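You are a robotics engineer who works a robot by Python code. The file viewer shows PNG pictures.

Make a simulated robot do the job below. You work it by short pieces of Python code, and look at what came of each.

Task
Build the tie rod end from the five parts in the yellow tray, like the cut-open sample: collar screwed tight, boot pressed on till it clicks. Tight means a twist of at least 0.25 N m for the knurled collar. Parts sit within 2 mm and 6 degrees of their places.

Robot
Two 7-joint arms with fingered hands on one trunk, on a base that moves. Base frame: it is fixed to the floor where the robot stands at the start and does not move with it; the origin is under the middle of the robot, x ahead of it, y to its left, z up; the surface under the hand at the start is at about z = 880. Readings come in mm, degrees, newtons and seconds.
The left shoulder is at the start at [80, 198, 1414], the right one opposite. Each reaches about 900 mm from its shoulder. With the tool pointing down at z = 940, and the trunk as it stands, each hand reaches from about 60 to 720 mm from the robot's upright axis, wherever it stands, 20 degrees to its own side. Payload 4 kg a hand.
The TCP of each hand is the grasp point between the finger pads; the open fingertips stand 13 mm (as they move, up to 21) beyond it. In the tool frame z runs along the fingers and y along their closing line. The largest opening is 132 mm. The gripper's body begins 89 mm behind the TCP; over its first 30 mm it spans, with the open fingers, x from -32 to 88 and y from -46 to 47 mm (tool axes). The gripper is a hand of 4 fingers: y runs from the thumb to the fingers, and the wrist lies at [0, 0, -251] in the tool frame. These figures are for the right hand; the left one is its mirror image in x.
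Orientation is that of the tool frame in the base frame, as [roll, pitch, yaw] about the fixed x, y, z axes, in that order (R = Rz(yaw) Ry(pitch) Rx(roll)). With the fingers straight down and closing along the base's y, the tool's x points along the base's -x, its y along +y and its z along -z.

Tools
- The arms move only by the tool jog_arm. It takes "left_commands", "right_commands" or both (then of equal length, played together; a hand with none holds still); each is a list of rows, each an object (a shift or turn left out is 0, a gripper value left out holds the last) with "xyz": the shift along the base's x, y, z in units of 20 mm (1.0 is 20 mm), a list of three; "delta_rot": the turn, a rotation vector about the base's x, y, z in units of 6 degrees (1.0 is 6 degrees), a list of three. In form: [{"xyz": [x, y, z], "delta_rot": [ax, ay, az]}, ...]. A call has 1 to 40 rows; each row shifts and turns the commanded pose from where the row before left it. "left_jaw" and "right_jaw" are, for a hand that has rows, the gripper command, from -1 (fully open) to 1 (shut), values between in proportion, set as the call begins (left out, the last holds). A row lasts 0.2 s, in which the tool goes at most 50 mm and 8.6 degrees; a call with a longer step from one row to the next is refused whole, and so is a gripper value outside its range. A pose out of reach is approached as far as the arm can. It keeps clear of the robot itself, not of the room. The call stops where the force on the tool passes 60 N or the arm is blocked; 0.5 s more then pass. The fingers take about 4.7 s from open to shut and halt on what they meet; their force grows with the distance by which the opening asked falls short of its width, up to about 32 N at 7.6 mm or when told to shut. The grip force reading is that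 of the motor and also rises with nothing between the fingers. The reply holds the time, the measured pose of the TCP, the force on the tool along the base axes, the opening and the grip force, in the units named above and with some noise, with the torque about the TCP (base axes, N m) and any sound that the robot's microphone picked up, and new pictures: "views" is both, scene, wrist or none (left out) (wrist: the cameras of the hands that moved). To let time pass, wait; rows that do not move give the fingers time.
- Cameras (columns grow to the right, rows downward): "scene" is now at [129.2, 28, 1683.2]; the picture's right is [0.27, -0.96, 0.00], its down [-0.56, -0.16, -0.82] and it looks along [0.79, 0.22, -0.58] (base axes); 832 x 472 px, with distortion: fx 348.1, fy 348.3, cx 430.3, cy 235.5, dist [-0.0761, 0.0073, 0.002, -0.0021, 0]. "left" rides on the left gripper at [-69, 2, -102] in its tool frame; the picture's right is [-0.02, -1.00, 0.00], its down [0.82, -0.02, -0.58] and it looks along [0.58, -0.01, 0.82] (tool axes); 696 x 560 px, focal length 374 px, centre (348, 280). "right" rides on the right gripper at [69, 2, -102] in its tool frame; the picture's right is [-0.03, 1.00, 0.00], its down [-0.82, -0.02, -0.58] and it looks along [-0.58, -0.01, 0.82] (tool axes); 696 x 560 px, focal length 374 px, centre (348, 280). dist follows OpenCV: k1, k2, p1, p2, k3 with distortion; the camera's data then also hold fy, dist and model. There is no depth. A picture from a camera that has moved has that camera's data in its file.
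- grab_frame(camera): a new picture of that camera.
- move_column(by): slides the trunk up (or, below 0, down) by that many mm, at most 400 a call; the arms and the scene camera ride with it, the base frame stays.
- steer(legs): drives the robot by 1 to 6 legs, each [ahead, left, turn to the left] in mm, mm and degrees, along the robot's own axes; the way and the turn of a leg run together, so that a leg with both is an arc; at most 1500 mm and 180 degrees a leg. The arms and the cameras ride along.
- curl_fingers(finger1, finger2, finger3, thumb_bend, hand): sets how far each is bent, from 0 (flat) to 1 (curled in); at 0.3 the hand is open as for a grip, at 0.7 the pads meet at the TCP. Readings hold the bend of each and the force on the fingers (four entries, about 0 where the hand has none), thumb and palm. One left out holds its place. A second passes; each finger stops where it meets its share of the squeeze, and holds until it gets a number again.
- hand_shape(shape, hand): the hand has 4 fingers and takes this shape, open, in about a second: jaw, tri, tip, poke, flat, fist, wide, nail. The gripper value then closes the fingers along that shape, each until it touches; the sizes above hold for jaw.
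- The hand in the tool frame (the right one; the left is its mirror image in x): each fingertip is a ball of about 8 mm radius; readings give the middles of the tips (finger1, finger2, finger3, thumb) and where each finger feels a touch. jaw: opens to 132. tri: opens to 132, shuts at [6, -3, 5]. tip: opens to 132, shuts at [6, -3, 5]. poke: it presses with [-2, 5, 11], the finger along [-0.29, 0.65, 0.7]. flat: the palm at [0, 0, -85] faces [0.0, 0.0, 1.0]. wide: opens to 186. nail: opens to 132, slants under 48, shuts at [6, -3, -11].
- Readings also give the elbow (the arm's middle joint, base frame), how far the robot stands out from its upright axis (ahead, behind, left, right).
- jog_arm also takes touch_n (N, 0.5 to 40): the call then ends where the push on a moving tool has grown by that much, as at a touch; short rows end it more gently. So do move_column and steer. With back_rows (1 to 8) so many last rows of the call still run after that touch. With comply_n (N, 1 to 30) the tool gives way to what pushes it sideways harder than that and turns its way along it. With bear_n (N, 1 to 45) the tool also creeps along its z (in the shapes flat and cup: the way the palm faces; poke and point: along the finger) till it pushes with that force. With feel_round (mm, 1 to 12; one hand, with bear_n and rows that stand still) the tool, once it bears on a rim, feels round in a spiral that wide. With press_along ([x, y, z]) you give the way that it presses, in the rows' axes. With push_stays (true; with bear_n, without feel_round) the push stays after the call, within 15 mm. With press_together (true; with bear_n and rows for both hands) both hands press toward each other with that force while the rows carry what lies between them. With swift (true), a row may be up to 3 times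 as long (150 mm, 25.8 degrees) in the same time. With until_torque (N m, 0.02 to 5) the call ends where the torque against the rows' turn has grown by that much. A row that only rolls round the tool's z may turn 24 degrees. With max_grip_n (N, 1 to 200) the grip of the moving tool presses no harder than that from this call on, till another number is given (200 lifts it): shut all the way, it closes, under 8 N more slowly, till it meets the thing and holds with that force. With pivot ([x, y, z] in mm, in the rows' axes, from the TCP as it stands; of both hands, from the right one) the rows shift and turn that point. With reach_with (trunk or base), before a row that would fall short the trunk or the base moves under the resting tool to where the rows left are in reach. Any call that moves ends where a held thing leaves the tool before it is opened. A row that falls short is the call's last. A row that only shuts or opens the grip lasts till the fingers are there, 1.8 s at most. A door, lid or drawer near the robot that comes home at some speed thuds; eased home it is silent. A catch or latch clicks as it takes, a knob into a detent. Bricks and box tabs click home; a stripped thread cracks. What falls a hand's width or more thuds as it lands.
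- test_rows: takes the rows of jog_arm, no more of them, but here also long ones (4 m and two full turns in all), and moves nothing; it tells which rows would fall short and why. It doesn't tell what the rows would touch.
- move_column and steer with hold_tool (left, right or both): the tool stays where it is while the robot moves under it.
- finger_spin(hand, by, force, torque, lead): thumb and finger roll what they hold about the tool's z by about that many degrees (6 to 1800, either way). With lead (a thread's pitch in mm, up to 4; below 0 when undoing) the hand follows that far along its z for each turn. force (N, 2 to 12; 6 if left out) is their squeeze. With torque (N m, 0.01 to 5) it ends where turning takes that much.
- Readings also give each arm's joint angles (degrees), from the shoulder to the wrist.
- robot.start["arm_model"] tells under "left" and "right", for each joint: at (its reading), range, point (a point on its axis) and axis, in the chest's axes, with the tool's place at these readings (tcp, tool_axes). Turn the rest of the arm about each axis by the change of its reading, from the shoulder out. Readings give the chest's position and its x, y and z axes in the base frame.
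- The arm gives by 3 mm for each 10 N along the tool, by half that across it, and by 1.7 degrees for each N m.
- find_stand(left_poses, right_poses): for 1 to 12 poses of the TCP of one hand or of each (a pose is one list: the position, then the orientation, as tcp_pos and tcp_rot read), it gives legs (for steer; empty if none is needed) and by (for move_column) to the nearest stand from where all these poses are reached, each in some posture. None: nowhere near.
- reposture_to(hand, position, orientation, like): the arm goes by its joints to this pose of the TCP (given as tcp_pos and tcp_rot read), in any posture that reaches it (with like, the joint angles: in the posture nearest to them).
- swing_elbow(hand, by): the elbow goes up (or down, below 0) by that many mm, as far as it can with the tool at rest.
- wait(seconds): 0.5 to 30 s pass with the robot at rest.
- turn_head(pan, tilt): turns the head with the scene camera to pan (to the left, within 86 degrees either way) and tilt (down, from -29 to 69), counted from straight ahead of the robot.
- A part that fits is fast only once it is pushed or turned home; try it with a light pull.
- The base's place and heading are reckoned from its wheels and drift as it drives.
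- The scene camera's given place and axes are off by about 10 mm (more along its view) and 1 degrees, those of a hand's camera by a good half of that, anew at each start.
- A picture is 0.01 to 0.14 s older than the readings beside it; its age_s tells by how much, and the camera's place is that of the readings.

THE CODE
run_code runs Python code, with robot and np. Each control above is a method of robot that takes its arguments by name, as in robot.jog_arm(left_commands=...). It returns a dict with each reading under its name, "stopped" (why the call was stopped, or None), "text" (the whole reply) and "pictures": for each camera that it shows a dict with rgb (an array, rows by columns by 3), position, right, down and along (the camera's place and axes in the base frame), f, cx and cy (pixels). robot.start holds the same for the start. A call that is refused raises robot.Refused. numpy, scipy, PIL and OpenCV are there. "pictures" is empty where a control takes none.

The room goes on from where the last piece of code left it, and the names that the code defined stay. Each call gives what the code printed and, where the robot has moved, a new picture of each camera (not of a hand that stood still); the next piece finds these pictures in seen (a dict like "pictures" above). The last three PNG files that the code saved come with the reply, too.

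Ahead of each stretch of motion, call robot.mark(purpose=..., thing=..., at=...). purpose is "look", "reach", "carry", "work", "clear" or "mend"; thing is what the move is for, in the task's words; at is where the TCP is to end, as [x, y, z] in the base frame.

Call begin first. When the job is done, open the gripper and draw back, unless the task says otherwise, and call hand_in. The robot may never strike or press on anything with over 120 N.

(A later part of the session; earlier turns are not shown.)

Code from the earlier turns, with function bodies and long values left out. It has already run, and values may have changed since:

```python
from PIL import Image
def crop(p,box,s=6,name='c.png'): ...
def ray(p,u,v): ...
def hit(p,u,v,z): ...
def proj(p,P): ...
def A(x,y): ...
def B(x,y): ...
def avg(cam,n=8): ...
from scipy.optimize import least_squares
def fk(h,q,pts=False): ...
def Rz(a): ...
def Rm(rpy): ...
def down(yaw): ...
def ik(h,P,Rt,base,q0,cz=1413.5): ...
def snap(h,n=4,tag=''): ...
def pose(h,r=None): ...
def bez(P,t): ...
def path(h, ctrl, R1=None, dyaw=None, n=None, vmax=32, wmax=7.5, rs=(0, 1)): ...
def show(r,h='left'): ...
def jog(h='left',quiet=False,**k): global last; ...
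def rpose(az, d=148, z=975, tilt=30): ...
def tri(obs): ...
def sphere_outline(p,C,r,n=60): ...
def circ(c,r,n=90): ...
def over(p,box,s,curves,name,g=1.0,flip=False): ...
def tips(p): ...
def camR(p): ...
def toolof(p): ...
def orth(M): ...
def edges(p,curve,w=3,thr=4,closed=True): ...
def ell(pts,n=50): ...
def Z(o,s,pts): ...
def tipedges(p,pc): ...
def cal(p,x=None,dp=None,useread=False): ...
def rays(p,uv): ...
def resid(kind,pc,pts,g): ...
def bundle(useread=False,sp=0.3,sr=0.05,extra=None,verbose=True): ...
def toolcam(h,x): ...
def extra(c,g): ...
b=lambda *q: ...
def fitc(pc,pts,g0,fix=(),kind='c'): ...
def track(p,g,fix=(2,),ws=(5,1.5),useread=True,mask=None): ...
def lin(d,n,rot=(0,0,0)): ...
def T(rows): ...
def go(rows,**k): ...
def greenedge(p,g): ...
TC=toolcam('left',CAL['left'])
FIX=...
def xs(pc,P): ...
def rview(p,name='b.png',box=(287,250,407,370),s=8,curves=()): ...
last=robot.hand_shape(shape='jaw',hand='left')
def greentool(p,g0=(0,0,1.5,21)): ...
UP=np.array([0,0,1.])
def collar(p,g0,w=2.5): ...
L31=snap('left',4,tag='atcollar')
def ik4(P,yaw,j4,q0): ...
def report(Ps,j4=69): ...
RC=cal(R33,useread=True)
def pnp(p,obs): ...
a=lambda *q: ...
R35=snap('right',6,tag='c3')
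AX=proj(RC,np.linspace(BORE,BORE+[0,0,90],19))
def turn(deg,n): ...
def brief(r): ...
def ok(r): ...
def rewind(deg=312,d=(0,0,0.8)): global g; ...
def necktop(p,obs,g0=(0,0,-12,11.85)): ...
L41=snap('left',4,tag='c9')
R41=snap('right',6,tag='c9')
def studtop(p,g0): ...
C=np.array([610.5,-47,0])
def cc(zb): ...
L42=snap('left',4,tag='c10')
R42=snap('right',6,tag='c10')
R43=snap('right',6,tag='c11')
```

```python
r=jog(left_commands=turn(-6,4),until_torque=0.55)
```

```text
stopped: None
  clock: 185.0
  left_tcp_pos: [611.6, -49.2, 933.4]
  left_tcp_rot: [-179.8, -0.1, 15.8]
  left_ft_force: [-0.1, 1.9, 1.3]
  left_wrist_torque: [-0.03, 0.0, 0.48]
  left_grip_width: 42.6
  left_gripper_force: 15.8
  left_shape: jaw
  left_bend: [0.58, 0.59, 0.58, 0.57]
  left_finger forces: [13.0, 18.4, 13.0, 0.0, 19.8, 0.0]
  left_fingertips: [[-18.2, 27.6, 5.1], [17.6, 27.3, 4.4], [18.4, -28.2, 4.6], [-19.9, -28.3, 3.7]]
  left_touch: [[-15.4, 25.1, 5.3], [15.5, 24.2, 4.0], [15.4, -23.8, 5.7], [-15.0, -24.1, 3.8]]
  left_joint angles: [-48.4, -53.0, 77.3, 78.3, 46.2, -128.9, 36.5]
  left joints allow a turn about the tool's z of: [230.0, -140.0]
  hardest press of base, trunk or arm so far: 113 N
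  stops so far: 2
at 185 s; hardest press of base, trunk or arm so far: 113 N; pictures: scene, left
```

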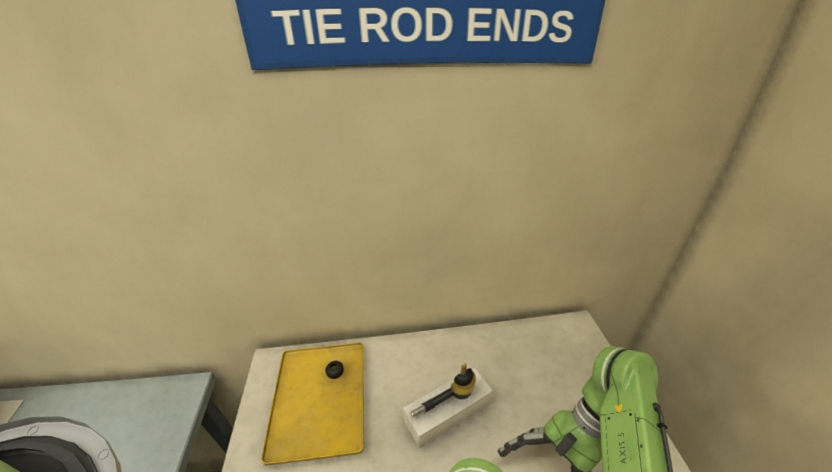

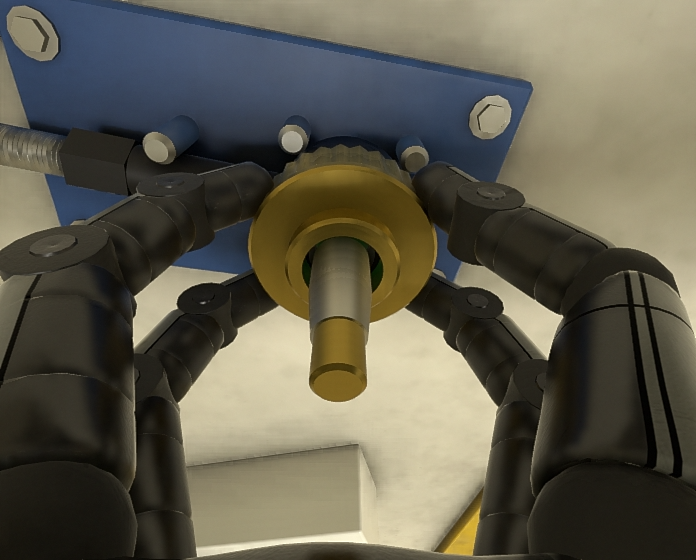

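```python
robot.mark(purpose='clear',thing='knurled collar',at=[611,-49,963])
r=jog(left_commands=lin([0,0,0],1),left_jaw=0.1,quiet=True); brief(r); ok(r)
last=robot.move_column(by=30,hold_tool='right'); brief(last); ok(last); print(last['chest position'],last['right_joint angles'],last['right_tcp_pos'])
L44=snap('left',4,tag='c12')
rows=path('left',[[680,-38,1025],[830,-50,1020],[900,90,1030],[980,230,950]],down(12),vmax=28)
Ps=pose('left')[0]+np.cumsum([np.array(q['xyz'])*20 for q in rows],0)
print(len(rows),T(rows)); report(Ps[1::2]); print('min dist to sample tower',np.hypot(Ps[:,0]-905,Ps[:,1]+70).min())
```

```text
None 186.2 [613.3, -47.9, 933.8] [-179.9, -0.1, 14.7] F [-0.4, 0.0, 0.0] T [-0.02, -0.03, -0.03] w 60.1 [0.1, 0.0, 0.0, 0.0, 0.0, 0.0] [-48.4, -52.8, 77.1, 78.3, 46.3, -128.9, 35.6]
None 187.4 [612.7, -48.4, 963.9] [-179.9, 0.0, 14.8] F [0.3, 0.0, 0.6] T [0.0, -0.01, -0.01] w 60.1 [0.1, 0.1, 0.0, 0.0, 0.0, 0.0] [-48.4, -55.4, 81.1, 77.0, 46.4, -129.1, 35.7]
[364.1, 30.1, 1413.7] [0.6, -25.9, 85.9, 33.8, 133.8, 156.7, -111.8] [696.6, -189.7, 977.4]
25 every row is in reach
   [626.1 -46.7 974.3] r 277 [-45.4 -60.8  92.   69. ] j3 point [-25.  301.2 -81.7]
   [647.4 -44.6 986.3] r 285 [-41.5 -57.8  91.6  69. ] j3 point [-28.5 290.9 -89.3]
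   [676.8 -41.1 997.7] r 299 [-36.4 -52.   89.2  69. ] j3 point [ -28.6  275.4 -103.1]
   [ 713.   -34.3 1007. ] r 317 [-30.5 -44.2  84.8  69. ] j3 point [ -22.9  256.2 -120.3]
   [ 753.5  -21.6 1013.1] r 338 [-24.  -35.5  79.   69. ] j3 point [ -11.   236.5 -136.6]
   [ 795.4   -0.9 1015.8] r 359 [-17.2 -27.1  72.6  69. ] j3 point [   5.1  219.4 -149.3]
   [ 835.9   28.4 1014.6] r 379 [-10.2 -19.4  65.9  69. ] j3 point [  23.2  206.7 -158.2]
   [ 873.    65.4 1009.3] r 399 [ -3.1 -12.3  58.9  69. ] j3 point [  42.3  198.8 -163.8]
   [905.5 107.1 999.8] r 418 [ 3.7 -5.5 51.2 69. ] j3 point [  62.1  195.8 -166.9]
   [933.2 149.4 986.7] r 439 [ 9.8  1.6 42.5 69. ] j3 point [  82.6  197.6 -167.5]
   [955.9 187.8 971.3] r 459 [14.9  8.7 33.1 69. ] j3 point [ 102.7  203.4 -165.6]
   [973.4 218.5 956.4] r 477 [18.6 15.5 23.8 69. ] j3 point [ 120.6  211.2 -161.4]
min dist to sample tower 120.25430148352008
at 187 s; hardest press of base, trunk or arm so far: 113 N; pictures: scene, left
```

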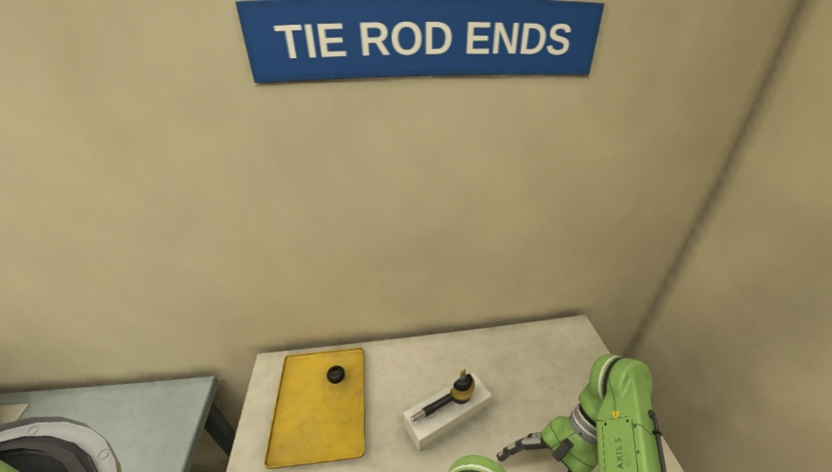

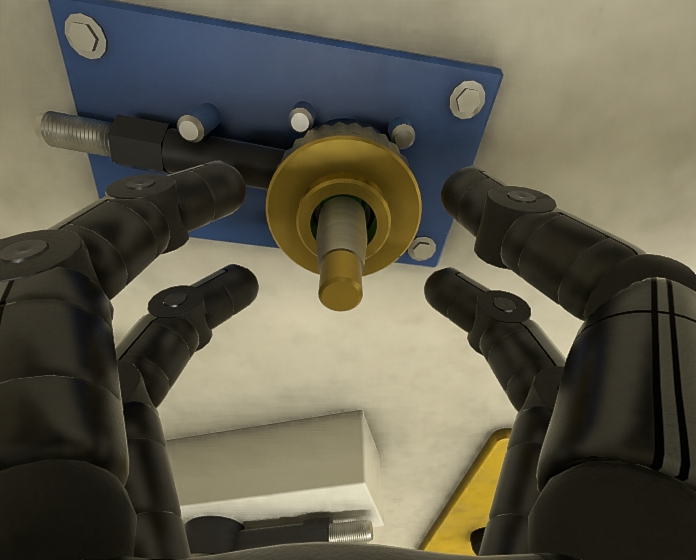

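```python
robot.mark(purpose='reach',thing='boot',at=[984,232,900])
r=go(rows,left_jaw=0.21,quiet=True); brief(r); print(last['chest position'])
L45=snap('left',6,tag='overboot'); pc=cal(L45,useread=True); print(toolof(L45)[0])
over(L45,(260,110,430,280),7,[],'a.png',g=0.5)
over(L31,(150,385,280,500),8,[],'b.png',g=0.5)
```

```text
None 192.9 [978.8, 230.9, 950.2] [179.7, -0.1, 12.2] F [0.1, -0.3, 0.5] T [-0.01, 0.0, -0.01] w 52.6 [0.0, 0.0, 0.0, 0.0, 0.0, 0.0] [20.2, 5.7, 50.9, 42.7, 42.9, -122.9, -39.3]
[365.5, 31.1, 1418.7]
[979.1 231.4 951.1]
at 193 s; hardest press of base, trunk or arm so far: 113 N; pictures: scene, left, a.png, b.png
```

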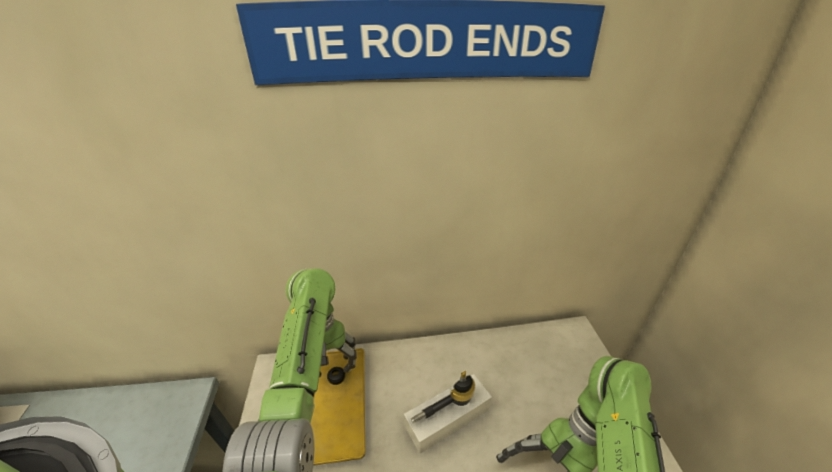

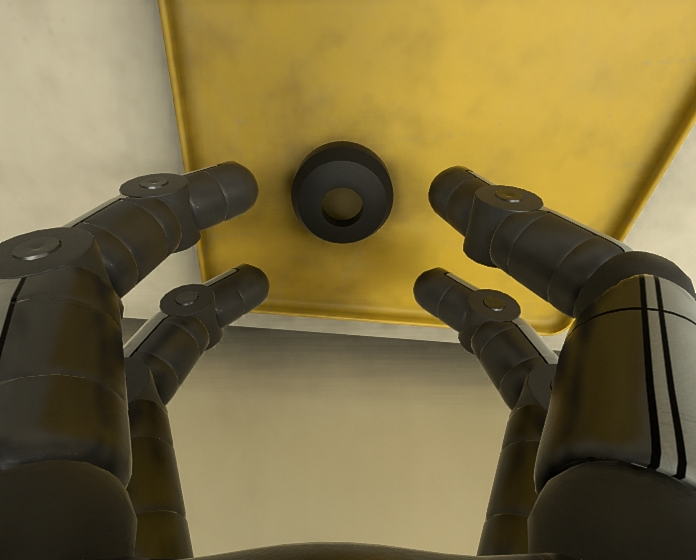

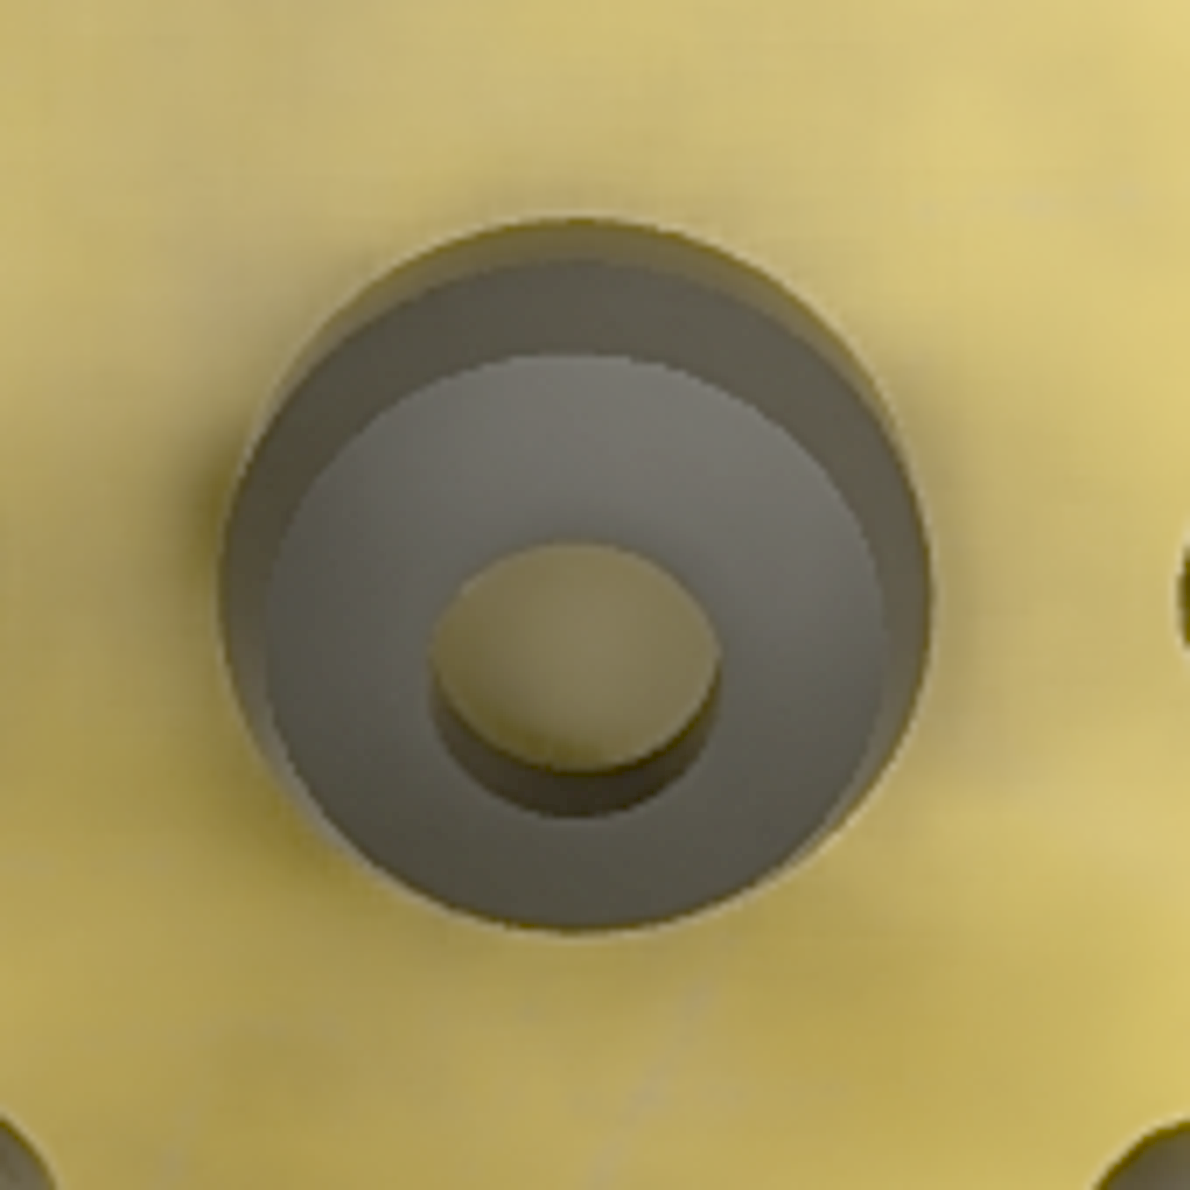

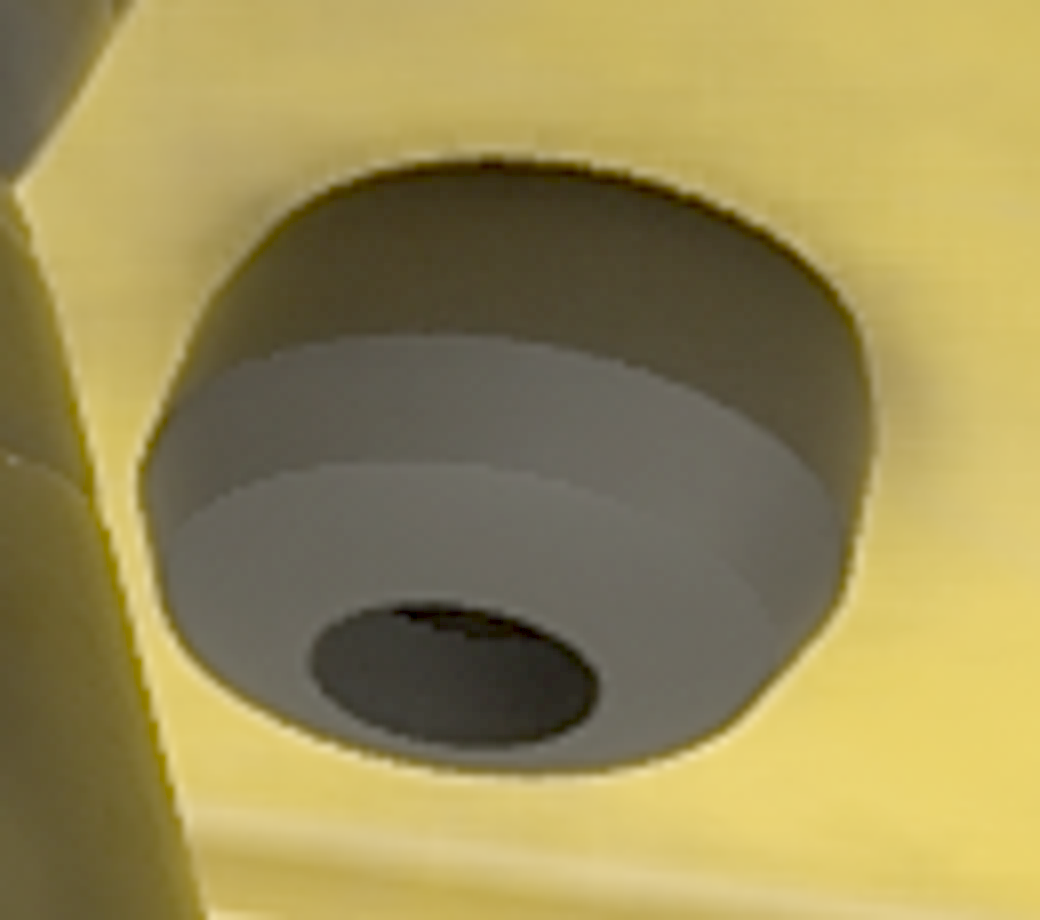

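```python
a=lambda *q:Z((260,110),7,q); b=lambda *q:Z((150,385),8,q)
p31=cal(L31,useread=True)
def fit2(o,g0): 
    s=least_squares(lambda g:np.concatenate([resid('c',p,pts,g) for p,pts in o]),g0); return s.x,round(np.linalg.norm(s.fun),2)
hole=fit2([(pc,a((429,680),(577,540),(722,682),(575,819))),(p31,b((310,664),(425,602),(600,688),(487,748)))],[984,232,906,9])
cyl=fit2([(pc,a((219,600),(578,260),(934,603),(325,360),(830,362),(262,770),(888,775))),(p31,b((435,333),(250,362),(640,368),(790,460)))],[984,232,898,22.5])
mid=fit2([(pc,a((266,648),(577,353),(886,650),(575,936))),(p31,b((395,462),(240,490),(600,497),(720,565),(530,775)))],[984,232,904,19])
print(hole,cyl,mid)
P,R=pose('left'); d=(hole[0][:3]+cyl[0][:3])/2-P; d[2]=0; dz=cyl[0][2]-3.5+5-P[2]; print(d,dz)
assert 897.5<P[2]+dz<901.5
r=go(path('left',[P+d+[0,0,-14],P+d+[0,0,-32],P+d+[0,0,dz]],n=10),touch_n=4,quiet=True); brief(r)
L46=snap('left',6,tag='atboot')
def bootfit(p,g0,w=6):
    g=np.array(g0,float)
    for ww in (w,2,1.5):
        e=edges(p,proj(TC,circ(g[:3],g[3],60)),ww,thr=1.0); g,res=fitc(TC,e,g,fix=(3,))
    return g,res,len(e)
g,res,n=bootfit(L46,[0,0,-7,hole[0][3]]); print(g,res,n)
BZ=(cyl[0][2]-hole[0][2],mid[0][2]-hole[0][2])
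def bootcurves(g): return [proj(TC,circ(g[:3],g[3])),proj(TC,circ(g[:3]-[0,0,BZ[0]],cyl[0][3])),proj(TC,circ(g[:3]-[0,0,BZ[1]],mid[0][3]))]
over(L46,(240,140,440,340),6,bootcurves(g),'a.png',g=0.5)
```

```text
(array([983.3, 231.6, 907.6,   8.8]), np.float64(1.12)) (array([983.6, 231.4, 898.8,  22.5]), np.float64(1.14)) (array([983.2, 231.4, 904.8,  18.8]), np.float64(0.94))
[4.6 0.6 0. ] -49.937028739859215
None 195.7 [983.0, 231.4, 900.6] [179.8, -0.2, 12.2] F [-1.1, -0.5, -0.5] T [0.01, 0.01, 0.01] w 52.6 [0.0, 0.0, 0.1, 0.0, 0.1, 0.0] [20.1, 9.4, 42.1, 41.0, 37.0, -112.5, -45.1]
[ 0.4 -0.5 -6.6  8.8] 1.01 59
at 196 s; hardest press of base, trunk or arm so far: 113 N; pictures: scene, left, a.png
```

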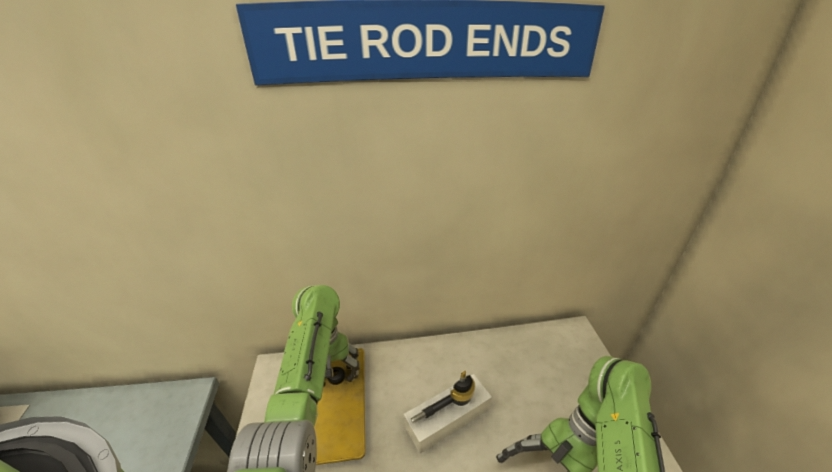

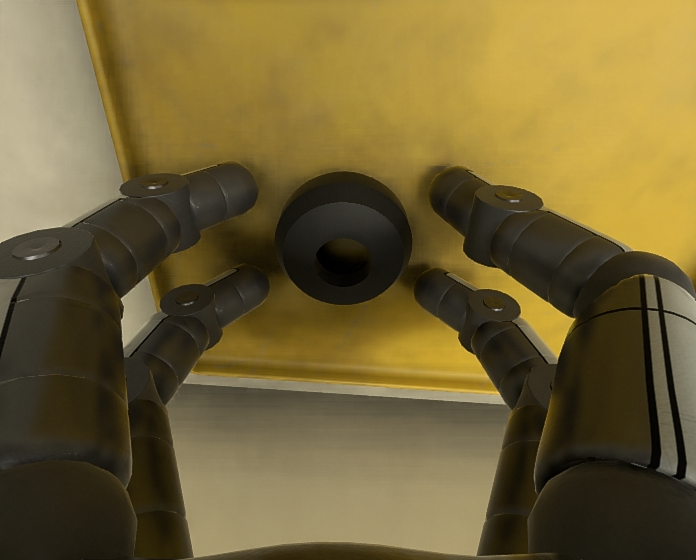

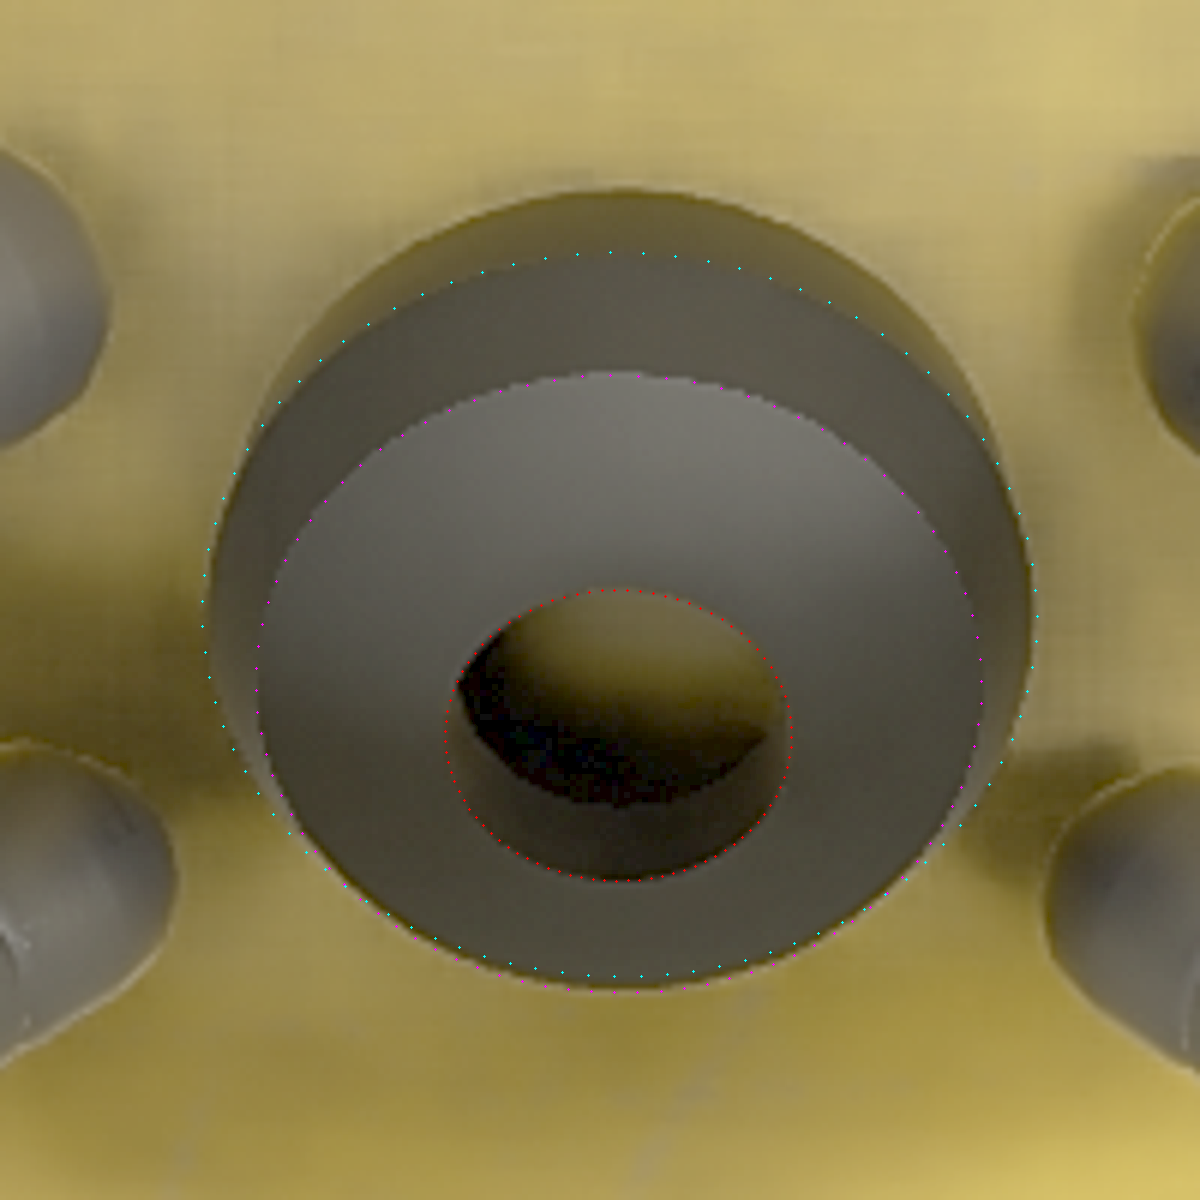

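```python
r=jog(left_commands=lin([0,0,0],1),left_jaw=1,max_grip_n=16,quiet=True); brief(r)
L47=snap('left',6,tag='bootheld'); g,res,n=bootfit(L47,g,4); print(g,res,n)
ff=r['left_finger forces']; assert min(ff[0],ff[1],ff[2],ff[4])>4 and np.linalg.norm(g[:2])<1.6
robot.mark(purpose='carry',thing='boot',at=[611,-47.5,957])
rows=path('left',[[982,231,985],[900,80,1030],[820,-30,1018],[715,-42,1016]],down(30),vmax=28,rs=(0.1,1))
Ps=pose('left')[0]+np.cumsum([np.array(q['xyz'])*20 for q in rows],0); print(Ps[1::2]); md=np.hypot(Ps[:,0]-905,Ps[:,1]+70).min(); print(md); assert md>110
r=go(rows,quiet=True); brief(r); print(last['chest position'],fk('left',r['left_joint angles'],True)[2])
```

```text
None 198.4 [983.1, 230.1, 900.0] [179.8, -0.2, 12.2] F [0.1, -0.5, -0.2] T [0.02, -0.01, 0.0] w 27.1 [11.2, 10.7, 12.4, 0.0, 10.8, 0.0] [20.0, 9.2, 42.2, 41.1, 37.0, -112.6, -45.0]
[ 0.5 -1.8 -7.1  8.8] 0.8 60
Traceback (most recent call last):
  File "code69", line 4, in <module>
    ff=r['left_finger forces']; assert min(ff[0],ff[1],ff[2],ff[4])>4 and np.linalg.norm(g[:2])<1.6
                                       ^^^^^^^^^^^^^^^^^^^^^^^^^^^^^^^^^^^^^^^^^^^^^^^^^^^^^^^^^^^^
AssertionError
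at 198 s; hardest press of base, trunk or arm so far: 113 N; pictures: scene, left
```

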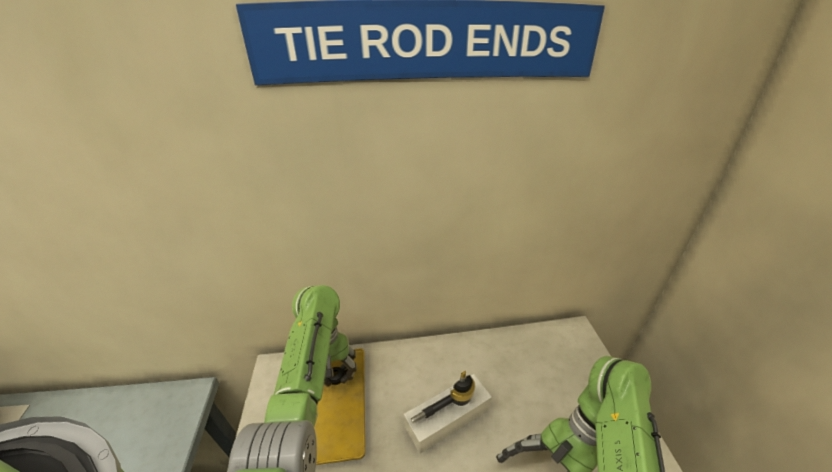

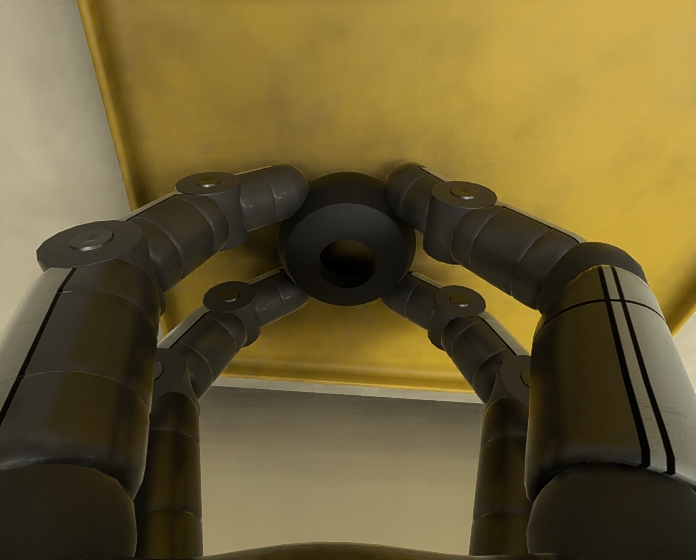

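```python
robot.mark(purpose='carry',thing='boot',at=[611,-47.5,957])
rows=path('left',[[982,231,985],[900,80,1030],[820,-30,1018],[715,-42,1016]],down(30),vmax=28,rs=(0.1,1))
Ps=pose('left')[0]+np.cumsum([np.array(q['xyz'])*20 for q in rows],0); print(Ps[1::2]); md=np.hypot(Ps[:,0]-905,Ps[:,1]+70).min(); print(md); assert md>110
r=go(rows,quiet=True); brief(r); print(last['chest position'],fk('left',r['left_joint angles'],True)[2])
L48=snap('left',6,tag='bootway'); g,res,n=bootfit(L48,g,4); print(g,res,n)
over(L48,(240,140,440,340),6,bootcurves(g),'a.png',g=0.5)
```

```text
[[ 981.7  228.   916.7]
 [ 975.9  218.3  937.9]
 [ 963.6  197.5  960.4]
 [ 944.   165.4  981.1]
 [ 917.5  124.9  997.7]
 [ 885.8   81.  1009.1]
 [ 850.9   39.6 1015.5]
 [ 815.     5.2 1017.8]
 [ 780.4  -19.3 1017.8]
 [ 749.4  -33.9 1016.9]
 [ 724.4  -40.6 1016.2]]
116.30621588721954
None 204.2 [717.0, -38.7, 1014.9] [-179.9, 0.1, 29.3] F [-0.3, 0.2, -0.2] T [0.0, 0.01, -0.01] w 27.5 [12.4, 10.9, 14.5, 0.0, 11.9, 0.0] [-30.8, -49.0, 96.2, 58.3, 49.4, -133.6, 35.6]
[363.6, 29.4, 1417.2] [ -30.9  261.7 -110. ]
[ 0.1 -1.6 -7.8  8.8] 1.22 57
at 204 s; hardest press of base, trunk or arm so far: 113 N; pictures: scene, left, a.png
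```

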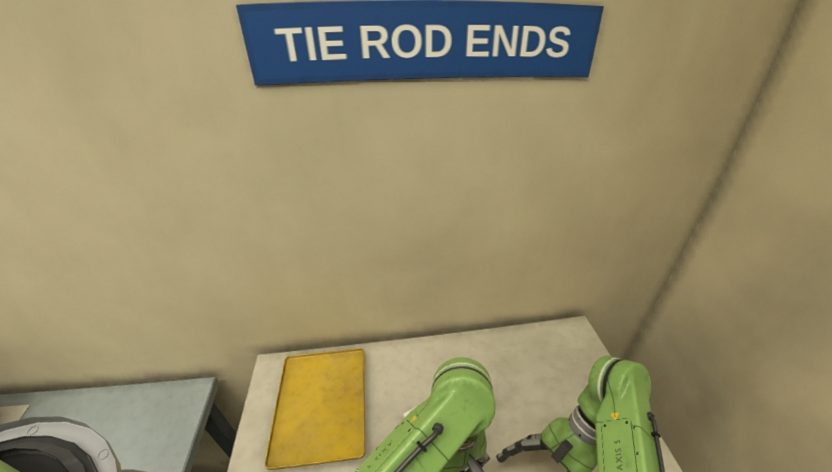

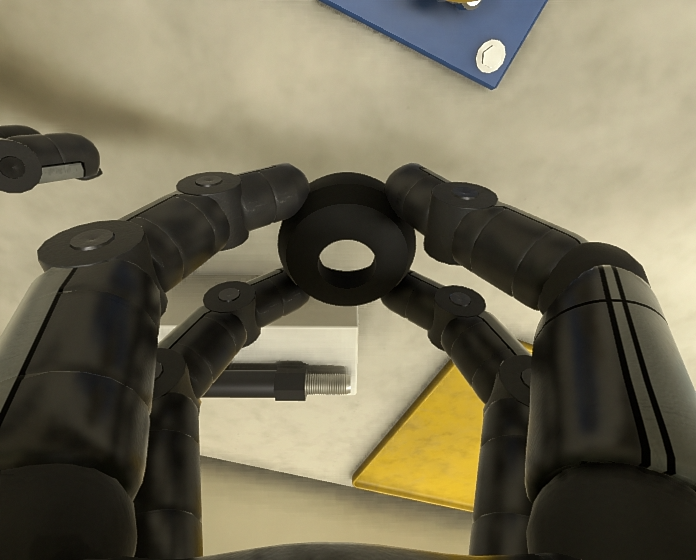

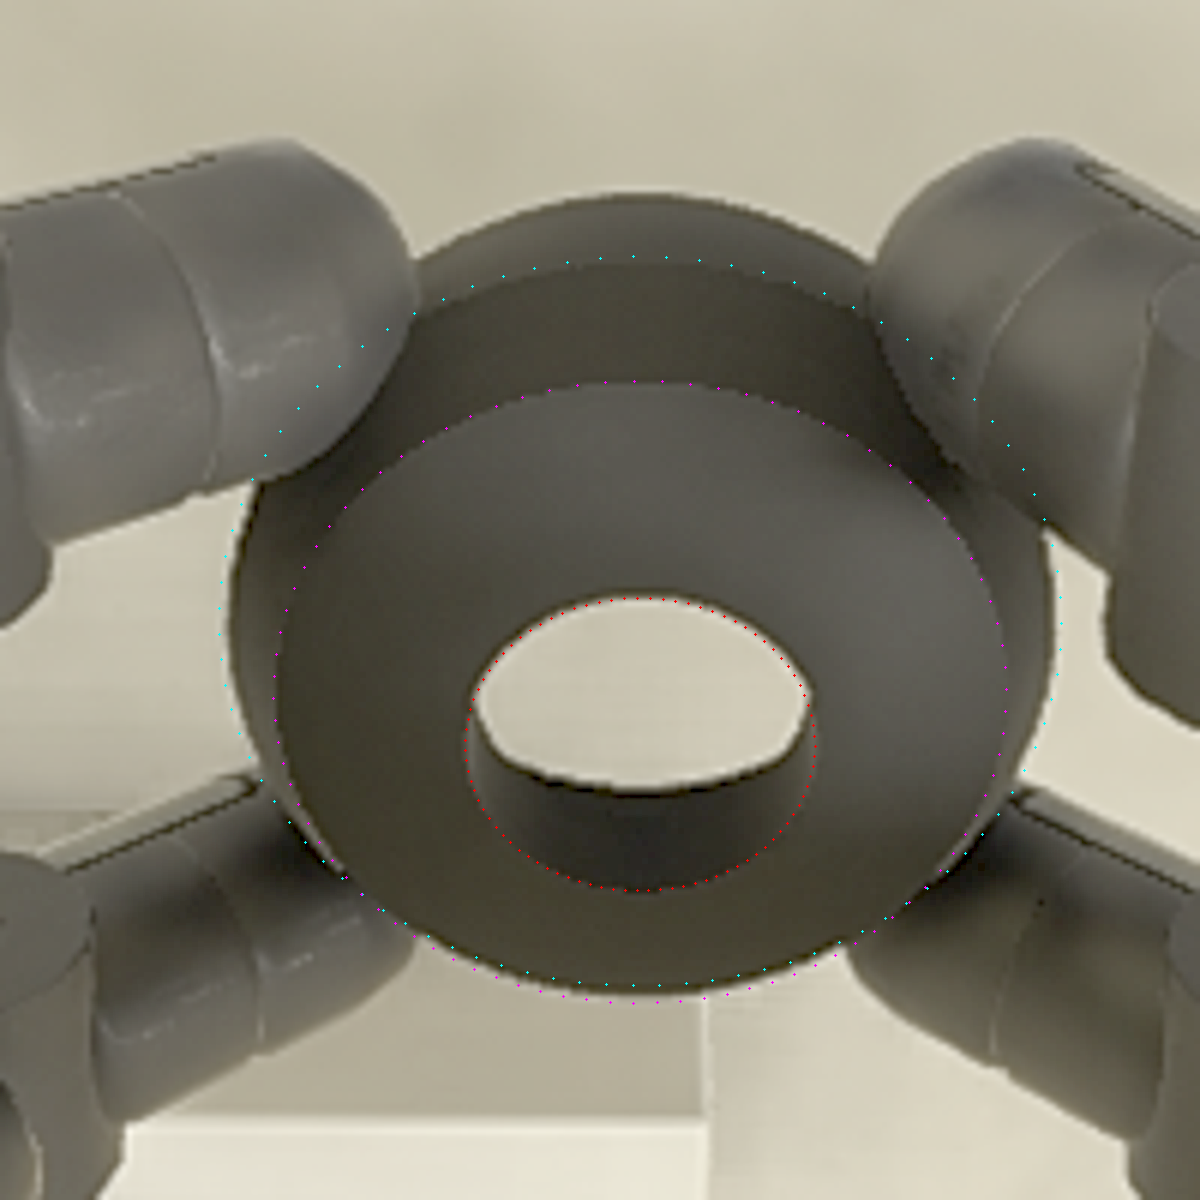

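```python
last=robot.swing_elbow(hand='left',by=-35); brief(last); ok(last); print(fk('left',last['left_joint angles'],True)[2])
pc=cal(L44,useread=True); gn,res,n=collar(L44,[-1,0,17.5,11.85],w=6); P,R=pose('left',L44['read']); NK=P+R@gn[:3]; print('neck',NK,res)
tgt=np.array([611.3,-48,1013.5])-down(33)@np.array([0.5,-1.7,0]); print(tgt)
r=go(path('left',[[660,-47,1017],tgt],down(33),n=10),quiet=True); brief(r)
L49=snap('left',6,tag='b1'); R49=snap('right',6,tag='b1'); pc=cal(L49,useread=True); print(toolof(L49)[0],bootfit(L49,g,4))
over(L49,(230,70,460,310),5,[proj(pc,circ(NK-[0,0,7.3],28.2))]+[xs(pc,v) for v in FIX.values()],'a.png',g=0.7)
rview(R49,box=(267,270,427,470),s=6,curves=[AX])
```

```text
None 205.2 [716.4, -40.4, 1015.6] [-179.9, 0.1, 29.3] F [-0.6, 0.0, -0.5] T [-0.05, 0.01, -0.05] w 27.6 [12.4, 11.0, 14.6, 0.1, 11.8, 0.0] [-30.9, -47.2, 93.4, 61.1, 51.7, -136.8, 38.0]
[ -27.8  260.1 -113.9]
neck [612.7 -47.9 945.4] 1.55
[ 611.8  -49.7 1013.5]
None 207.7 [611.5, -51.4, 1014.7] [-179.6, 0.1, 33.1] F [0.1, -0.1, 0.1] T [-0.01, 0.01, -0.01] w 26.8 [11.8, 10.5, 15.2, 0.1, 13.0, 0.1] [-48.5, -62.7, 96.2, 72.3, 50.3, -134.7, 57.9]
[ 611.2  -50.2 1016.6] (array([-0.2, -1.7, -8.3,  8.8]), 0.6, 57)
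at 208 s; hardest press of base, trunk or arm so far: 113 N; pictures: scene, left, a.png, b.png
```

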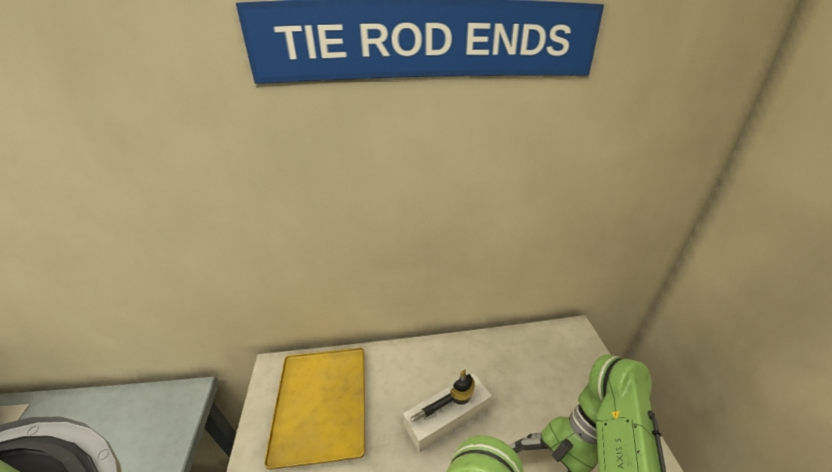

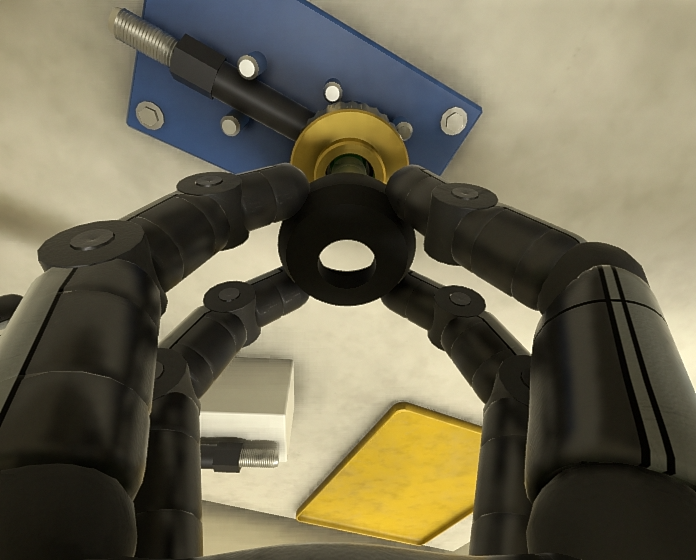

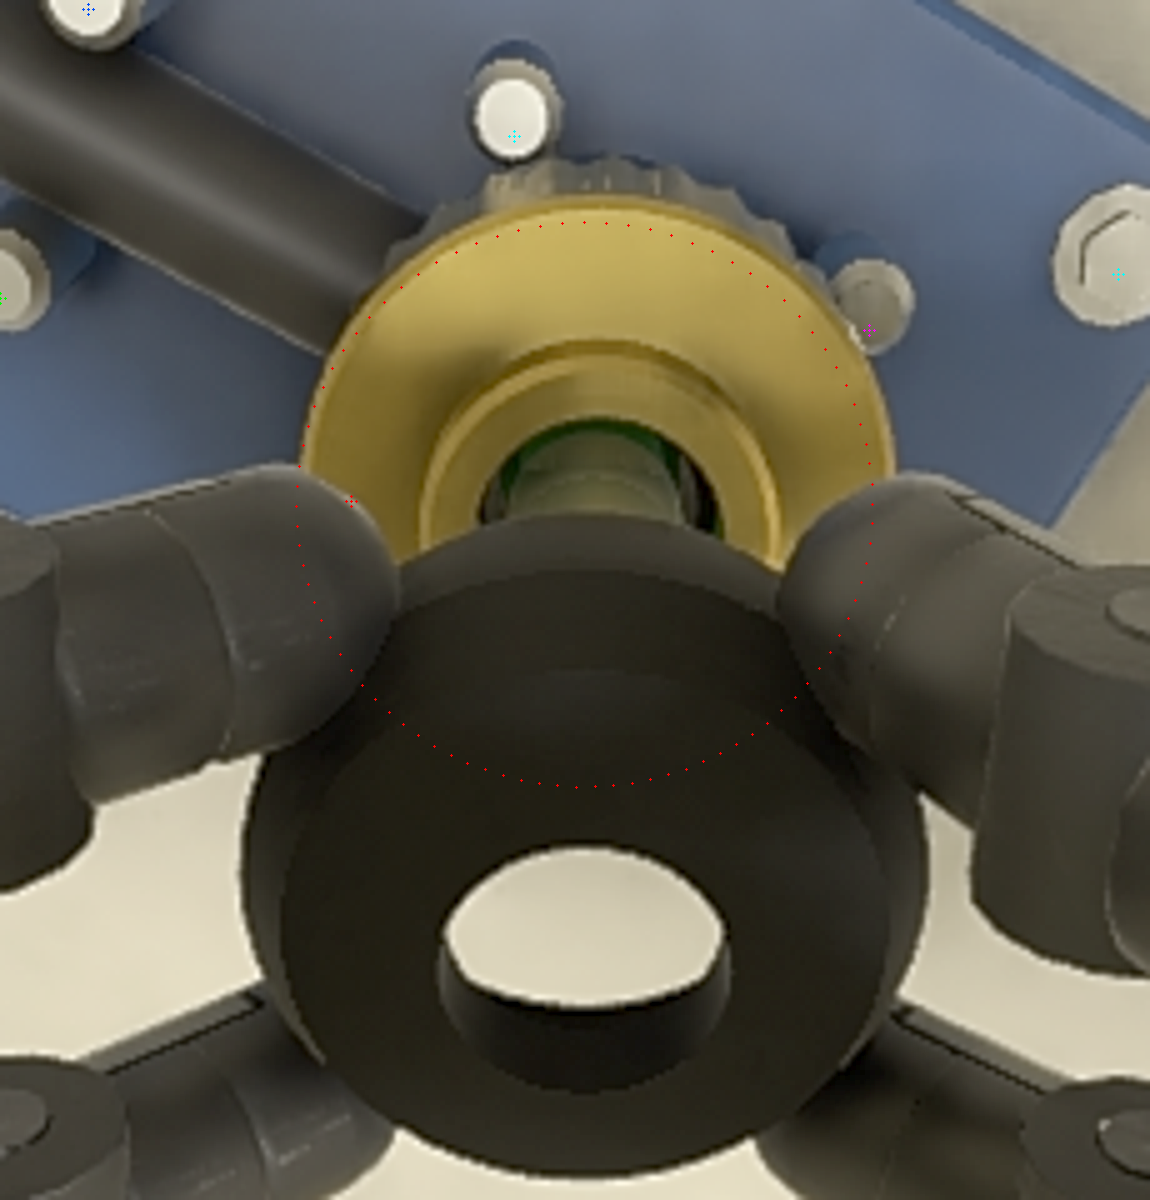

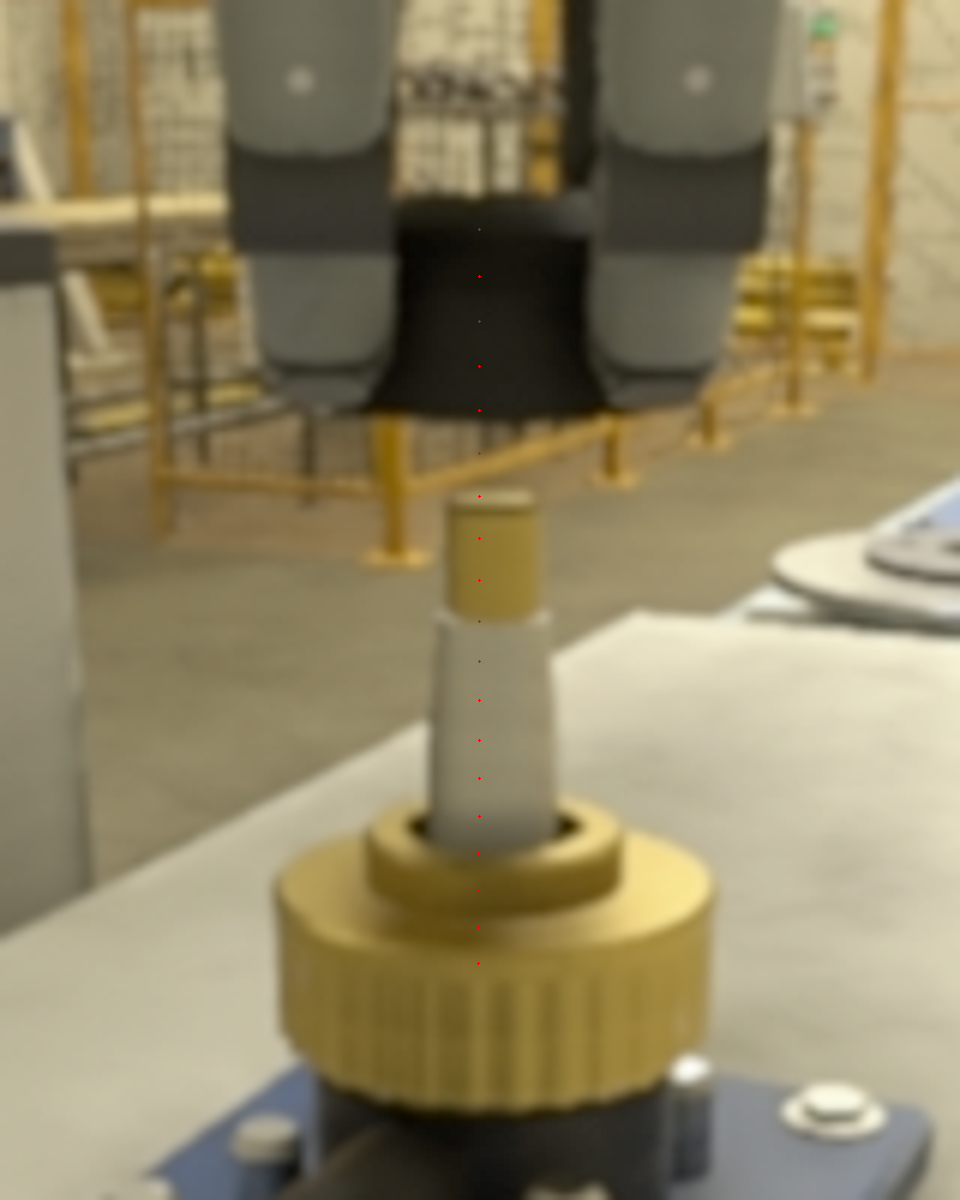

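```python
a=lambda *q:Z((230,70),5,q)
h,res=fitc(TC,a((477,520),(510,451),(600,417),(690,455),(724,535)),[0,-3,69.5,11.85],fix=(2,3)); print(h,res)
P,R=pose('left'); d=R@(h[:3]-np.array([0.2,-1.7,0])); print(d); d[2]=0
u=np.array([np.cos(np.radians(33)),np.sin(np.radians(33)),0]); d=d-u*(d@u)+u*(0.5*(d@u)+0.15); print(d); assert np.linalg.norm(d)<2.5
r=jog(left_commands=lin(d-6*UP,2)+lin(-43*UP,9),touch_n=4)
L50=snap('left',6,tag='b2'); R50=snap('right',6,tag='b2'); pc=cal(L50,useread=True); print(toolof(L50)[0])
over(L50,(230,100,460,340),5,[proj(TC,circ([0.2,-1.7,last['left_tcp_pos'][2]-938.5],28.2))],'a.png',g=0.6)
rview(R50,curves=[AX])
```

```text
[ 1.7 -3.  69.5 11.8] 0.45
[  0.2   2.3 -69.5]
[-0.3  2.   0. ]
stopped: None
  clock: 210.4
  left_tcp_pos: [612.8, -48.8, 965.6]
  left_tcp_rot: [-179.8, -0.1, 33.1]
  left_ft_force: [0.0, -0.2, -0.4]
  left_wrist_torque: [-0.03, 0.05, 0.03]
  left_grip_width: 27.0
  left_gripper_force: 10.9
  left_shape: jaw
  left_bend: [0.65, 0.64, 0.62, 0.61]
  left_finger forces: [11.9, 10.5, 14.5, 0.1, 13.0, 0.0]
  left_fingertips: [[-18.8, 16.9, 3.7], [18.0, 19.5, 4.9], [17.6, -20.9, 5.0], [-18.9, -20.5, 3.7]]
  left_touch: [[-15.0, 14.1, 3.6], [13.0, 14.9, 4.9], [15.1, -17.3, 3.5], [-15.9, -16.8, 4.7]]
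  left_joint angles: [-48.6, -58.6, 86.2, 73.7, 44.8, -126.7, 52.6]
  left joints allow a turn about the tool's z of: [250.0, -120.0]
  hardest press of base, trunk or arm so far: 113 N
  stops so far: 2
[610.9 -47.4 966.8]
at 210 s; hardest press of base, trunk or arm so far: 113 N; pictures: scene, left, a.png, b.png
```

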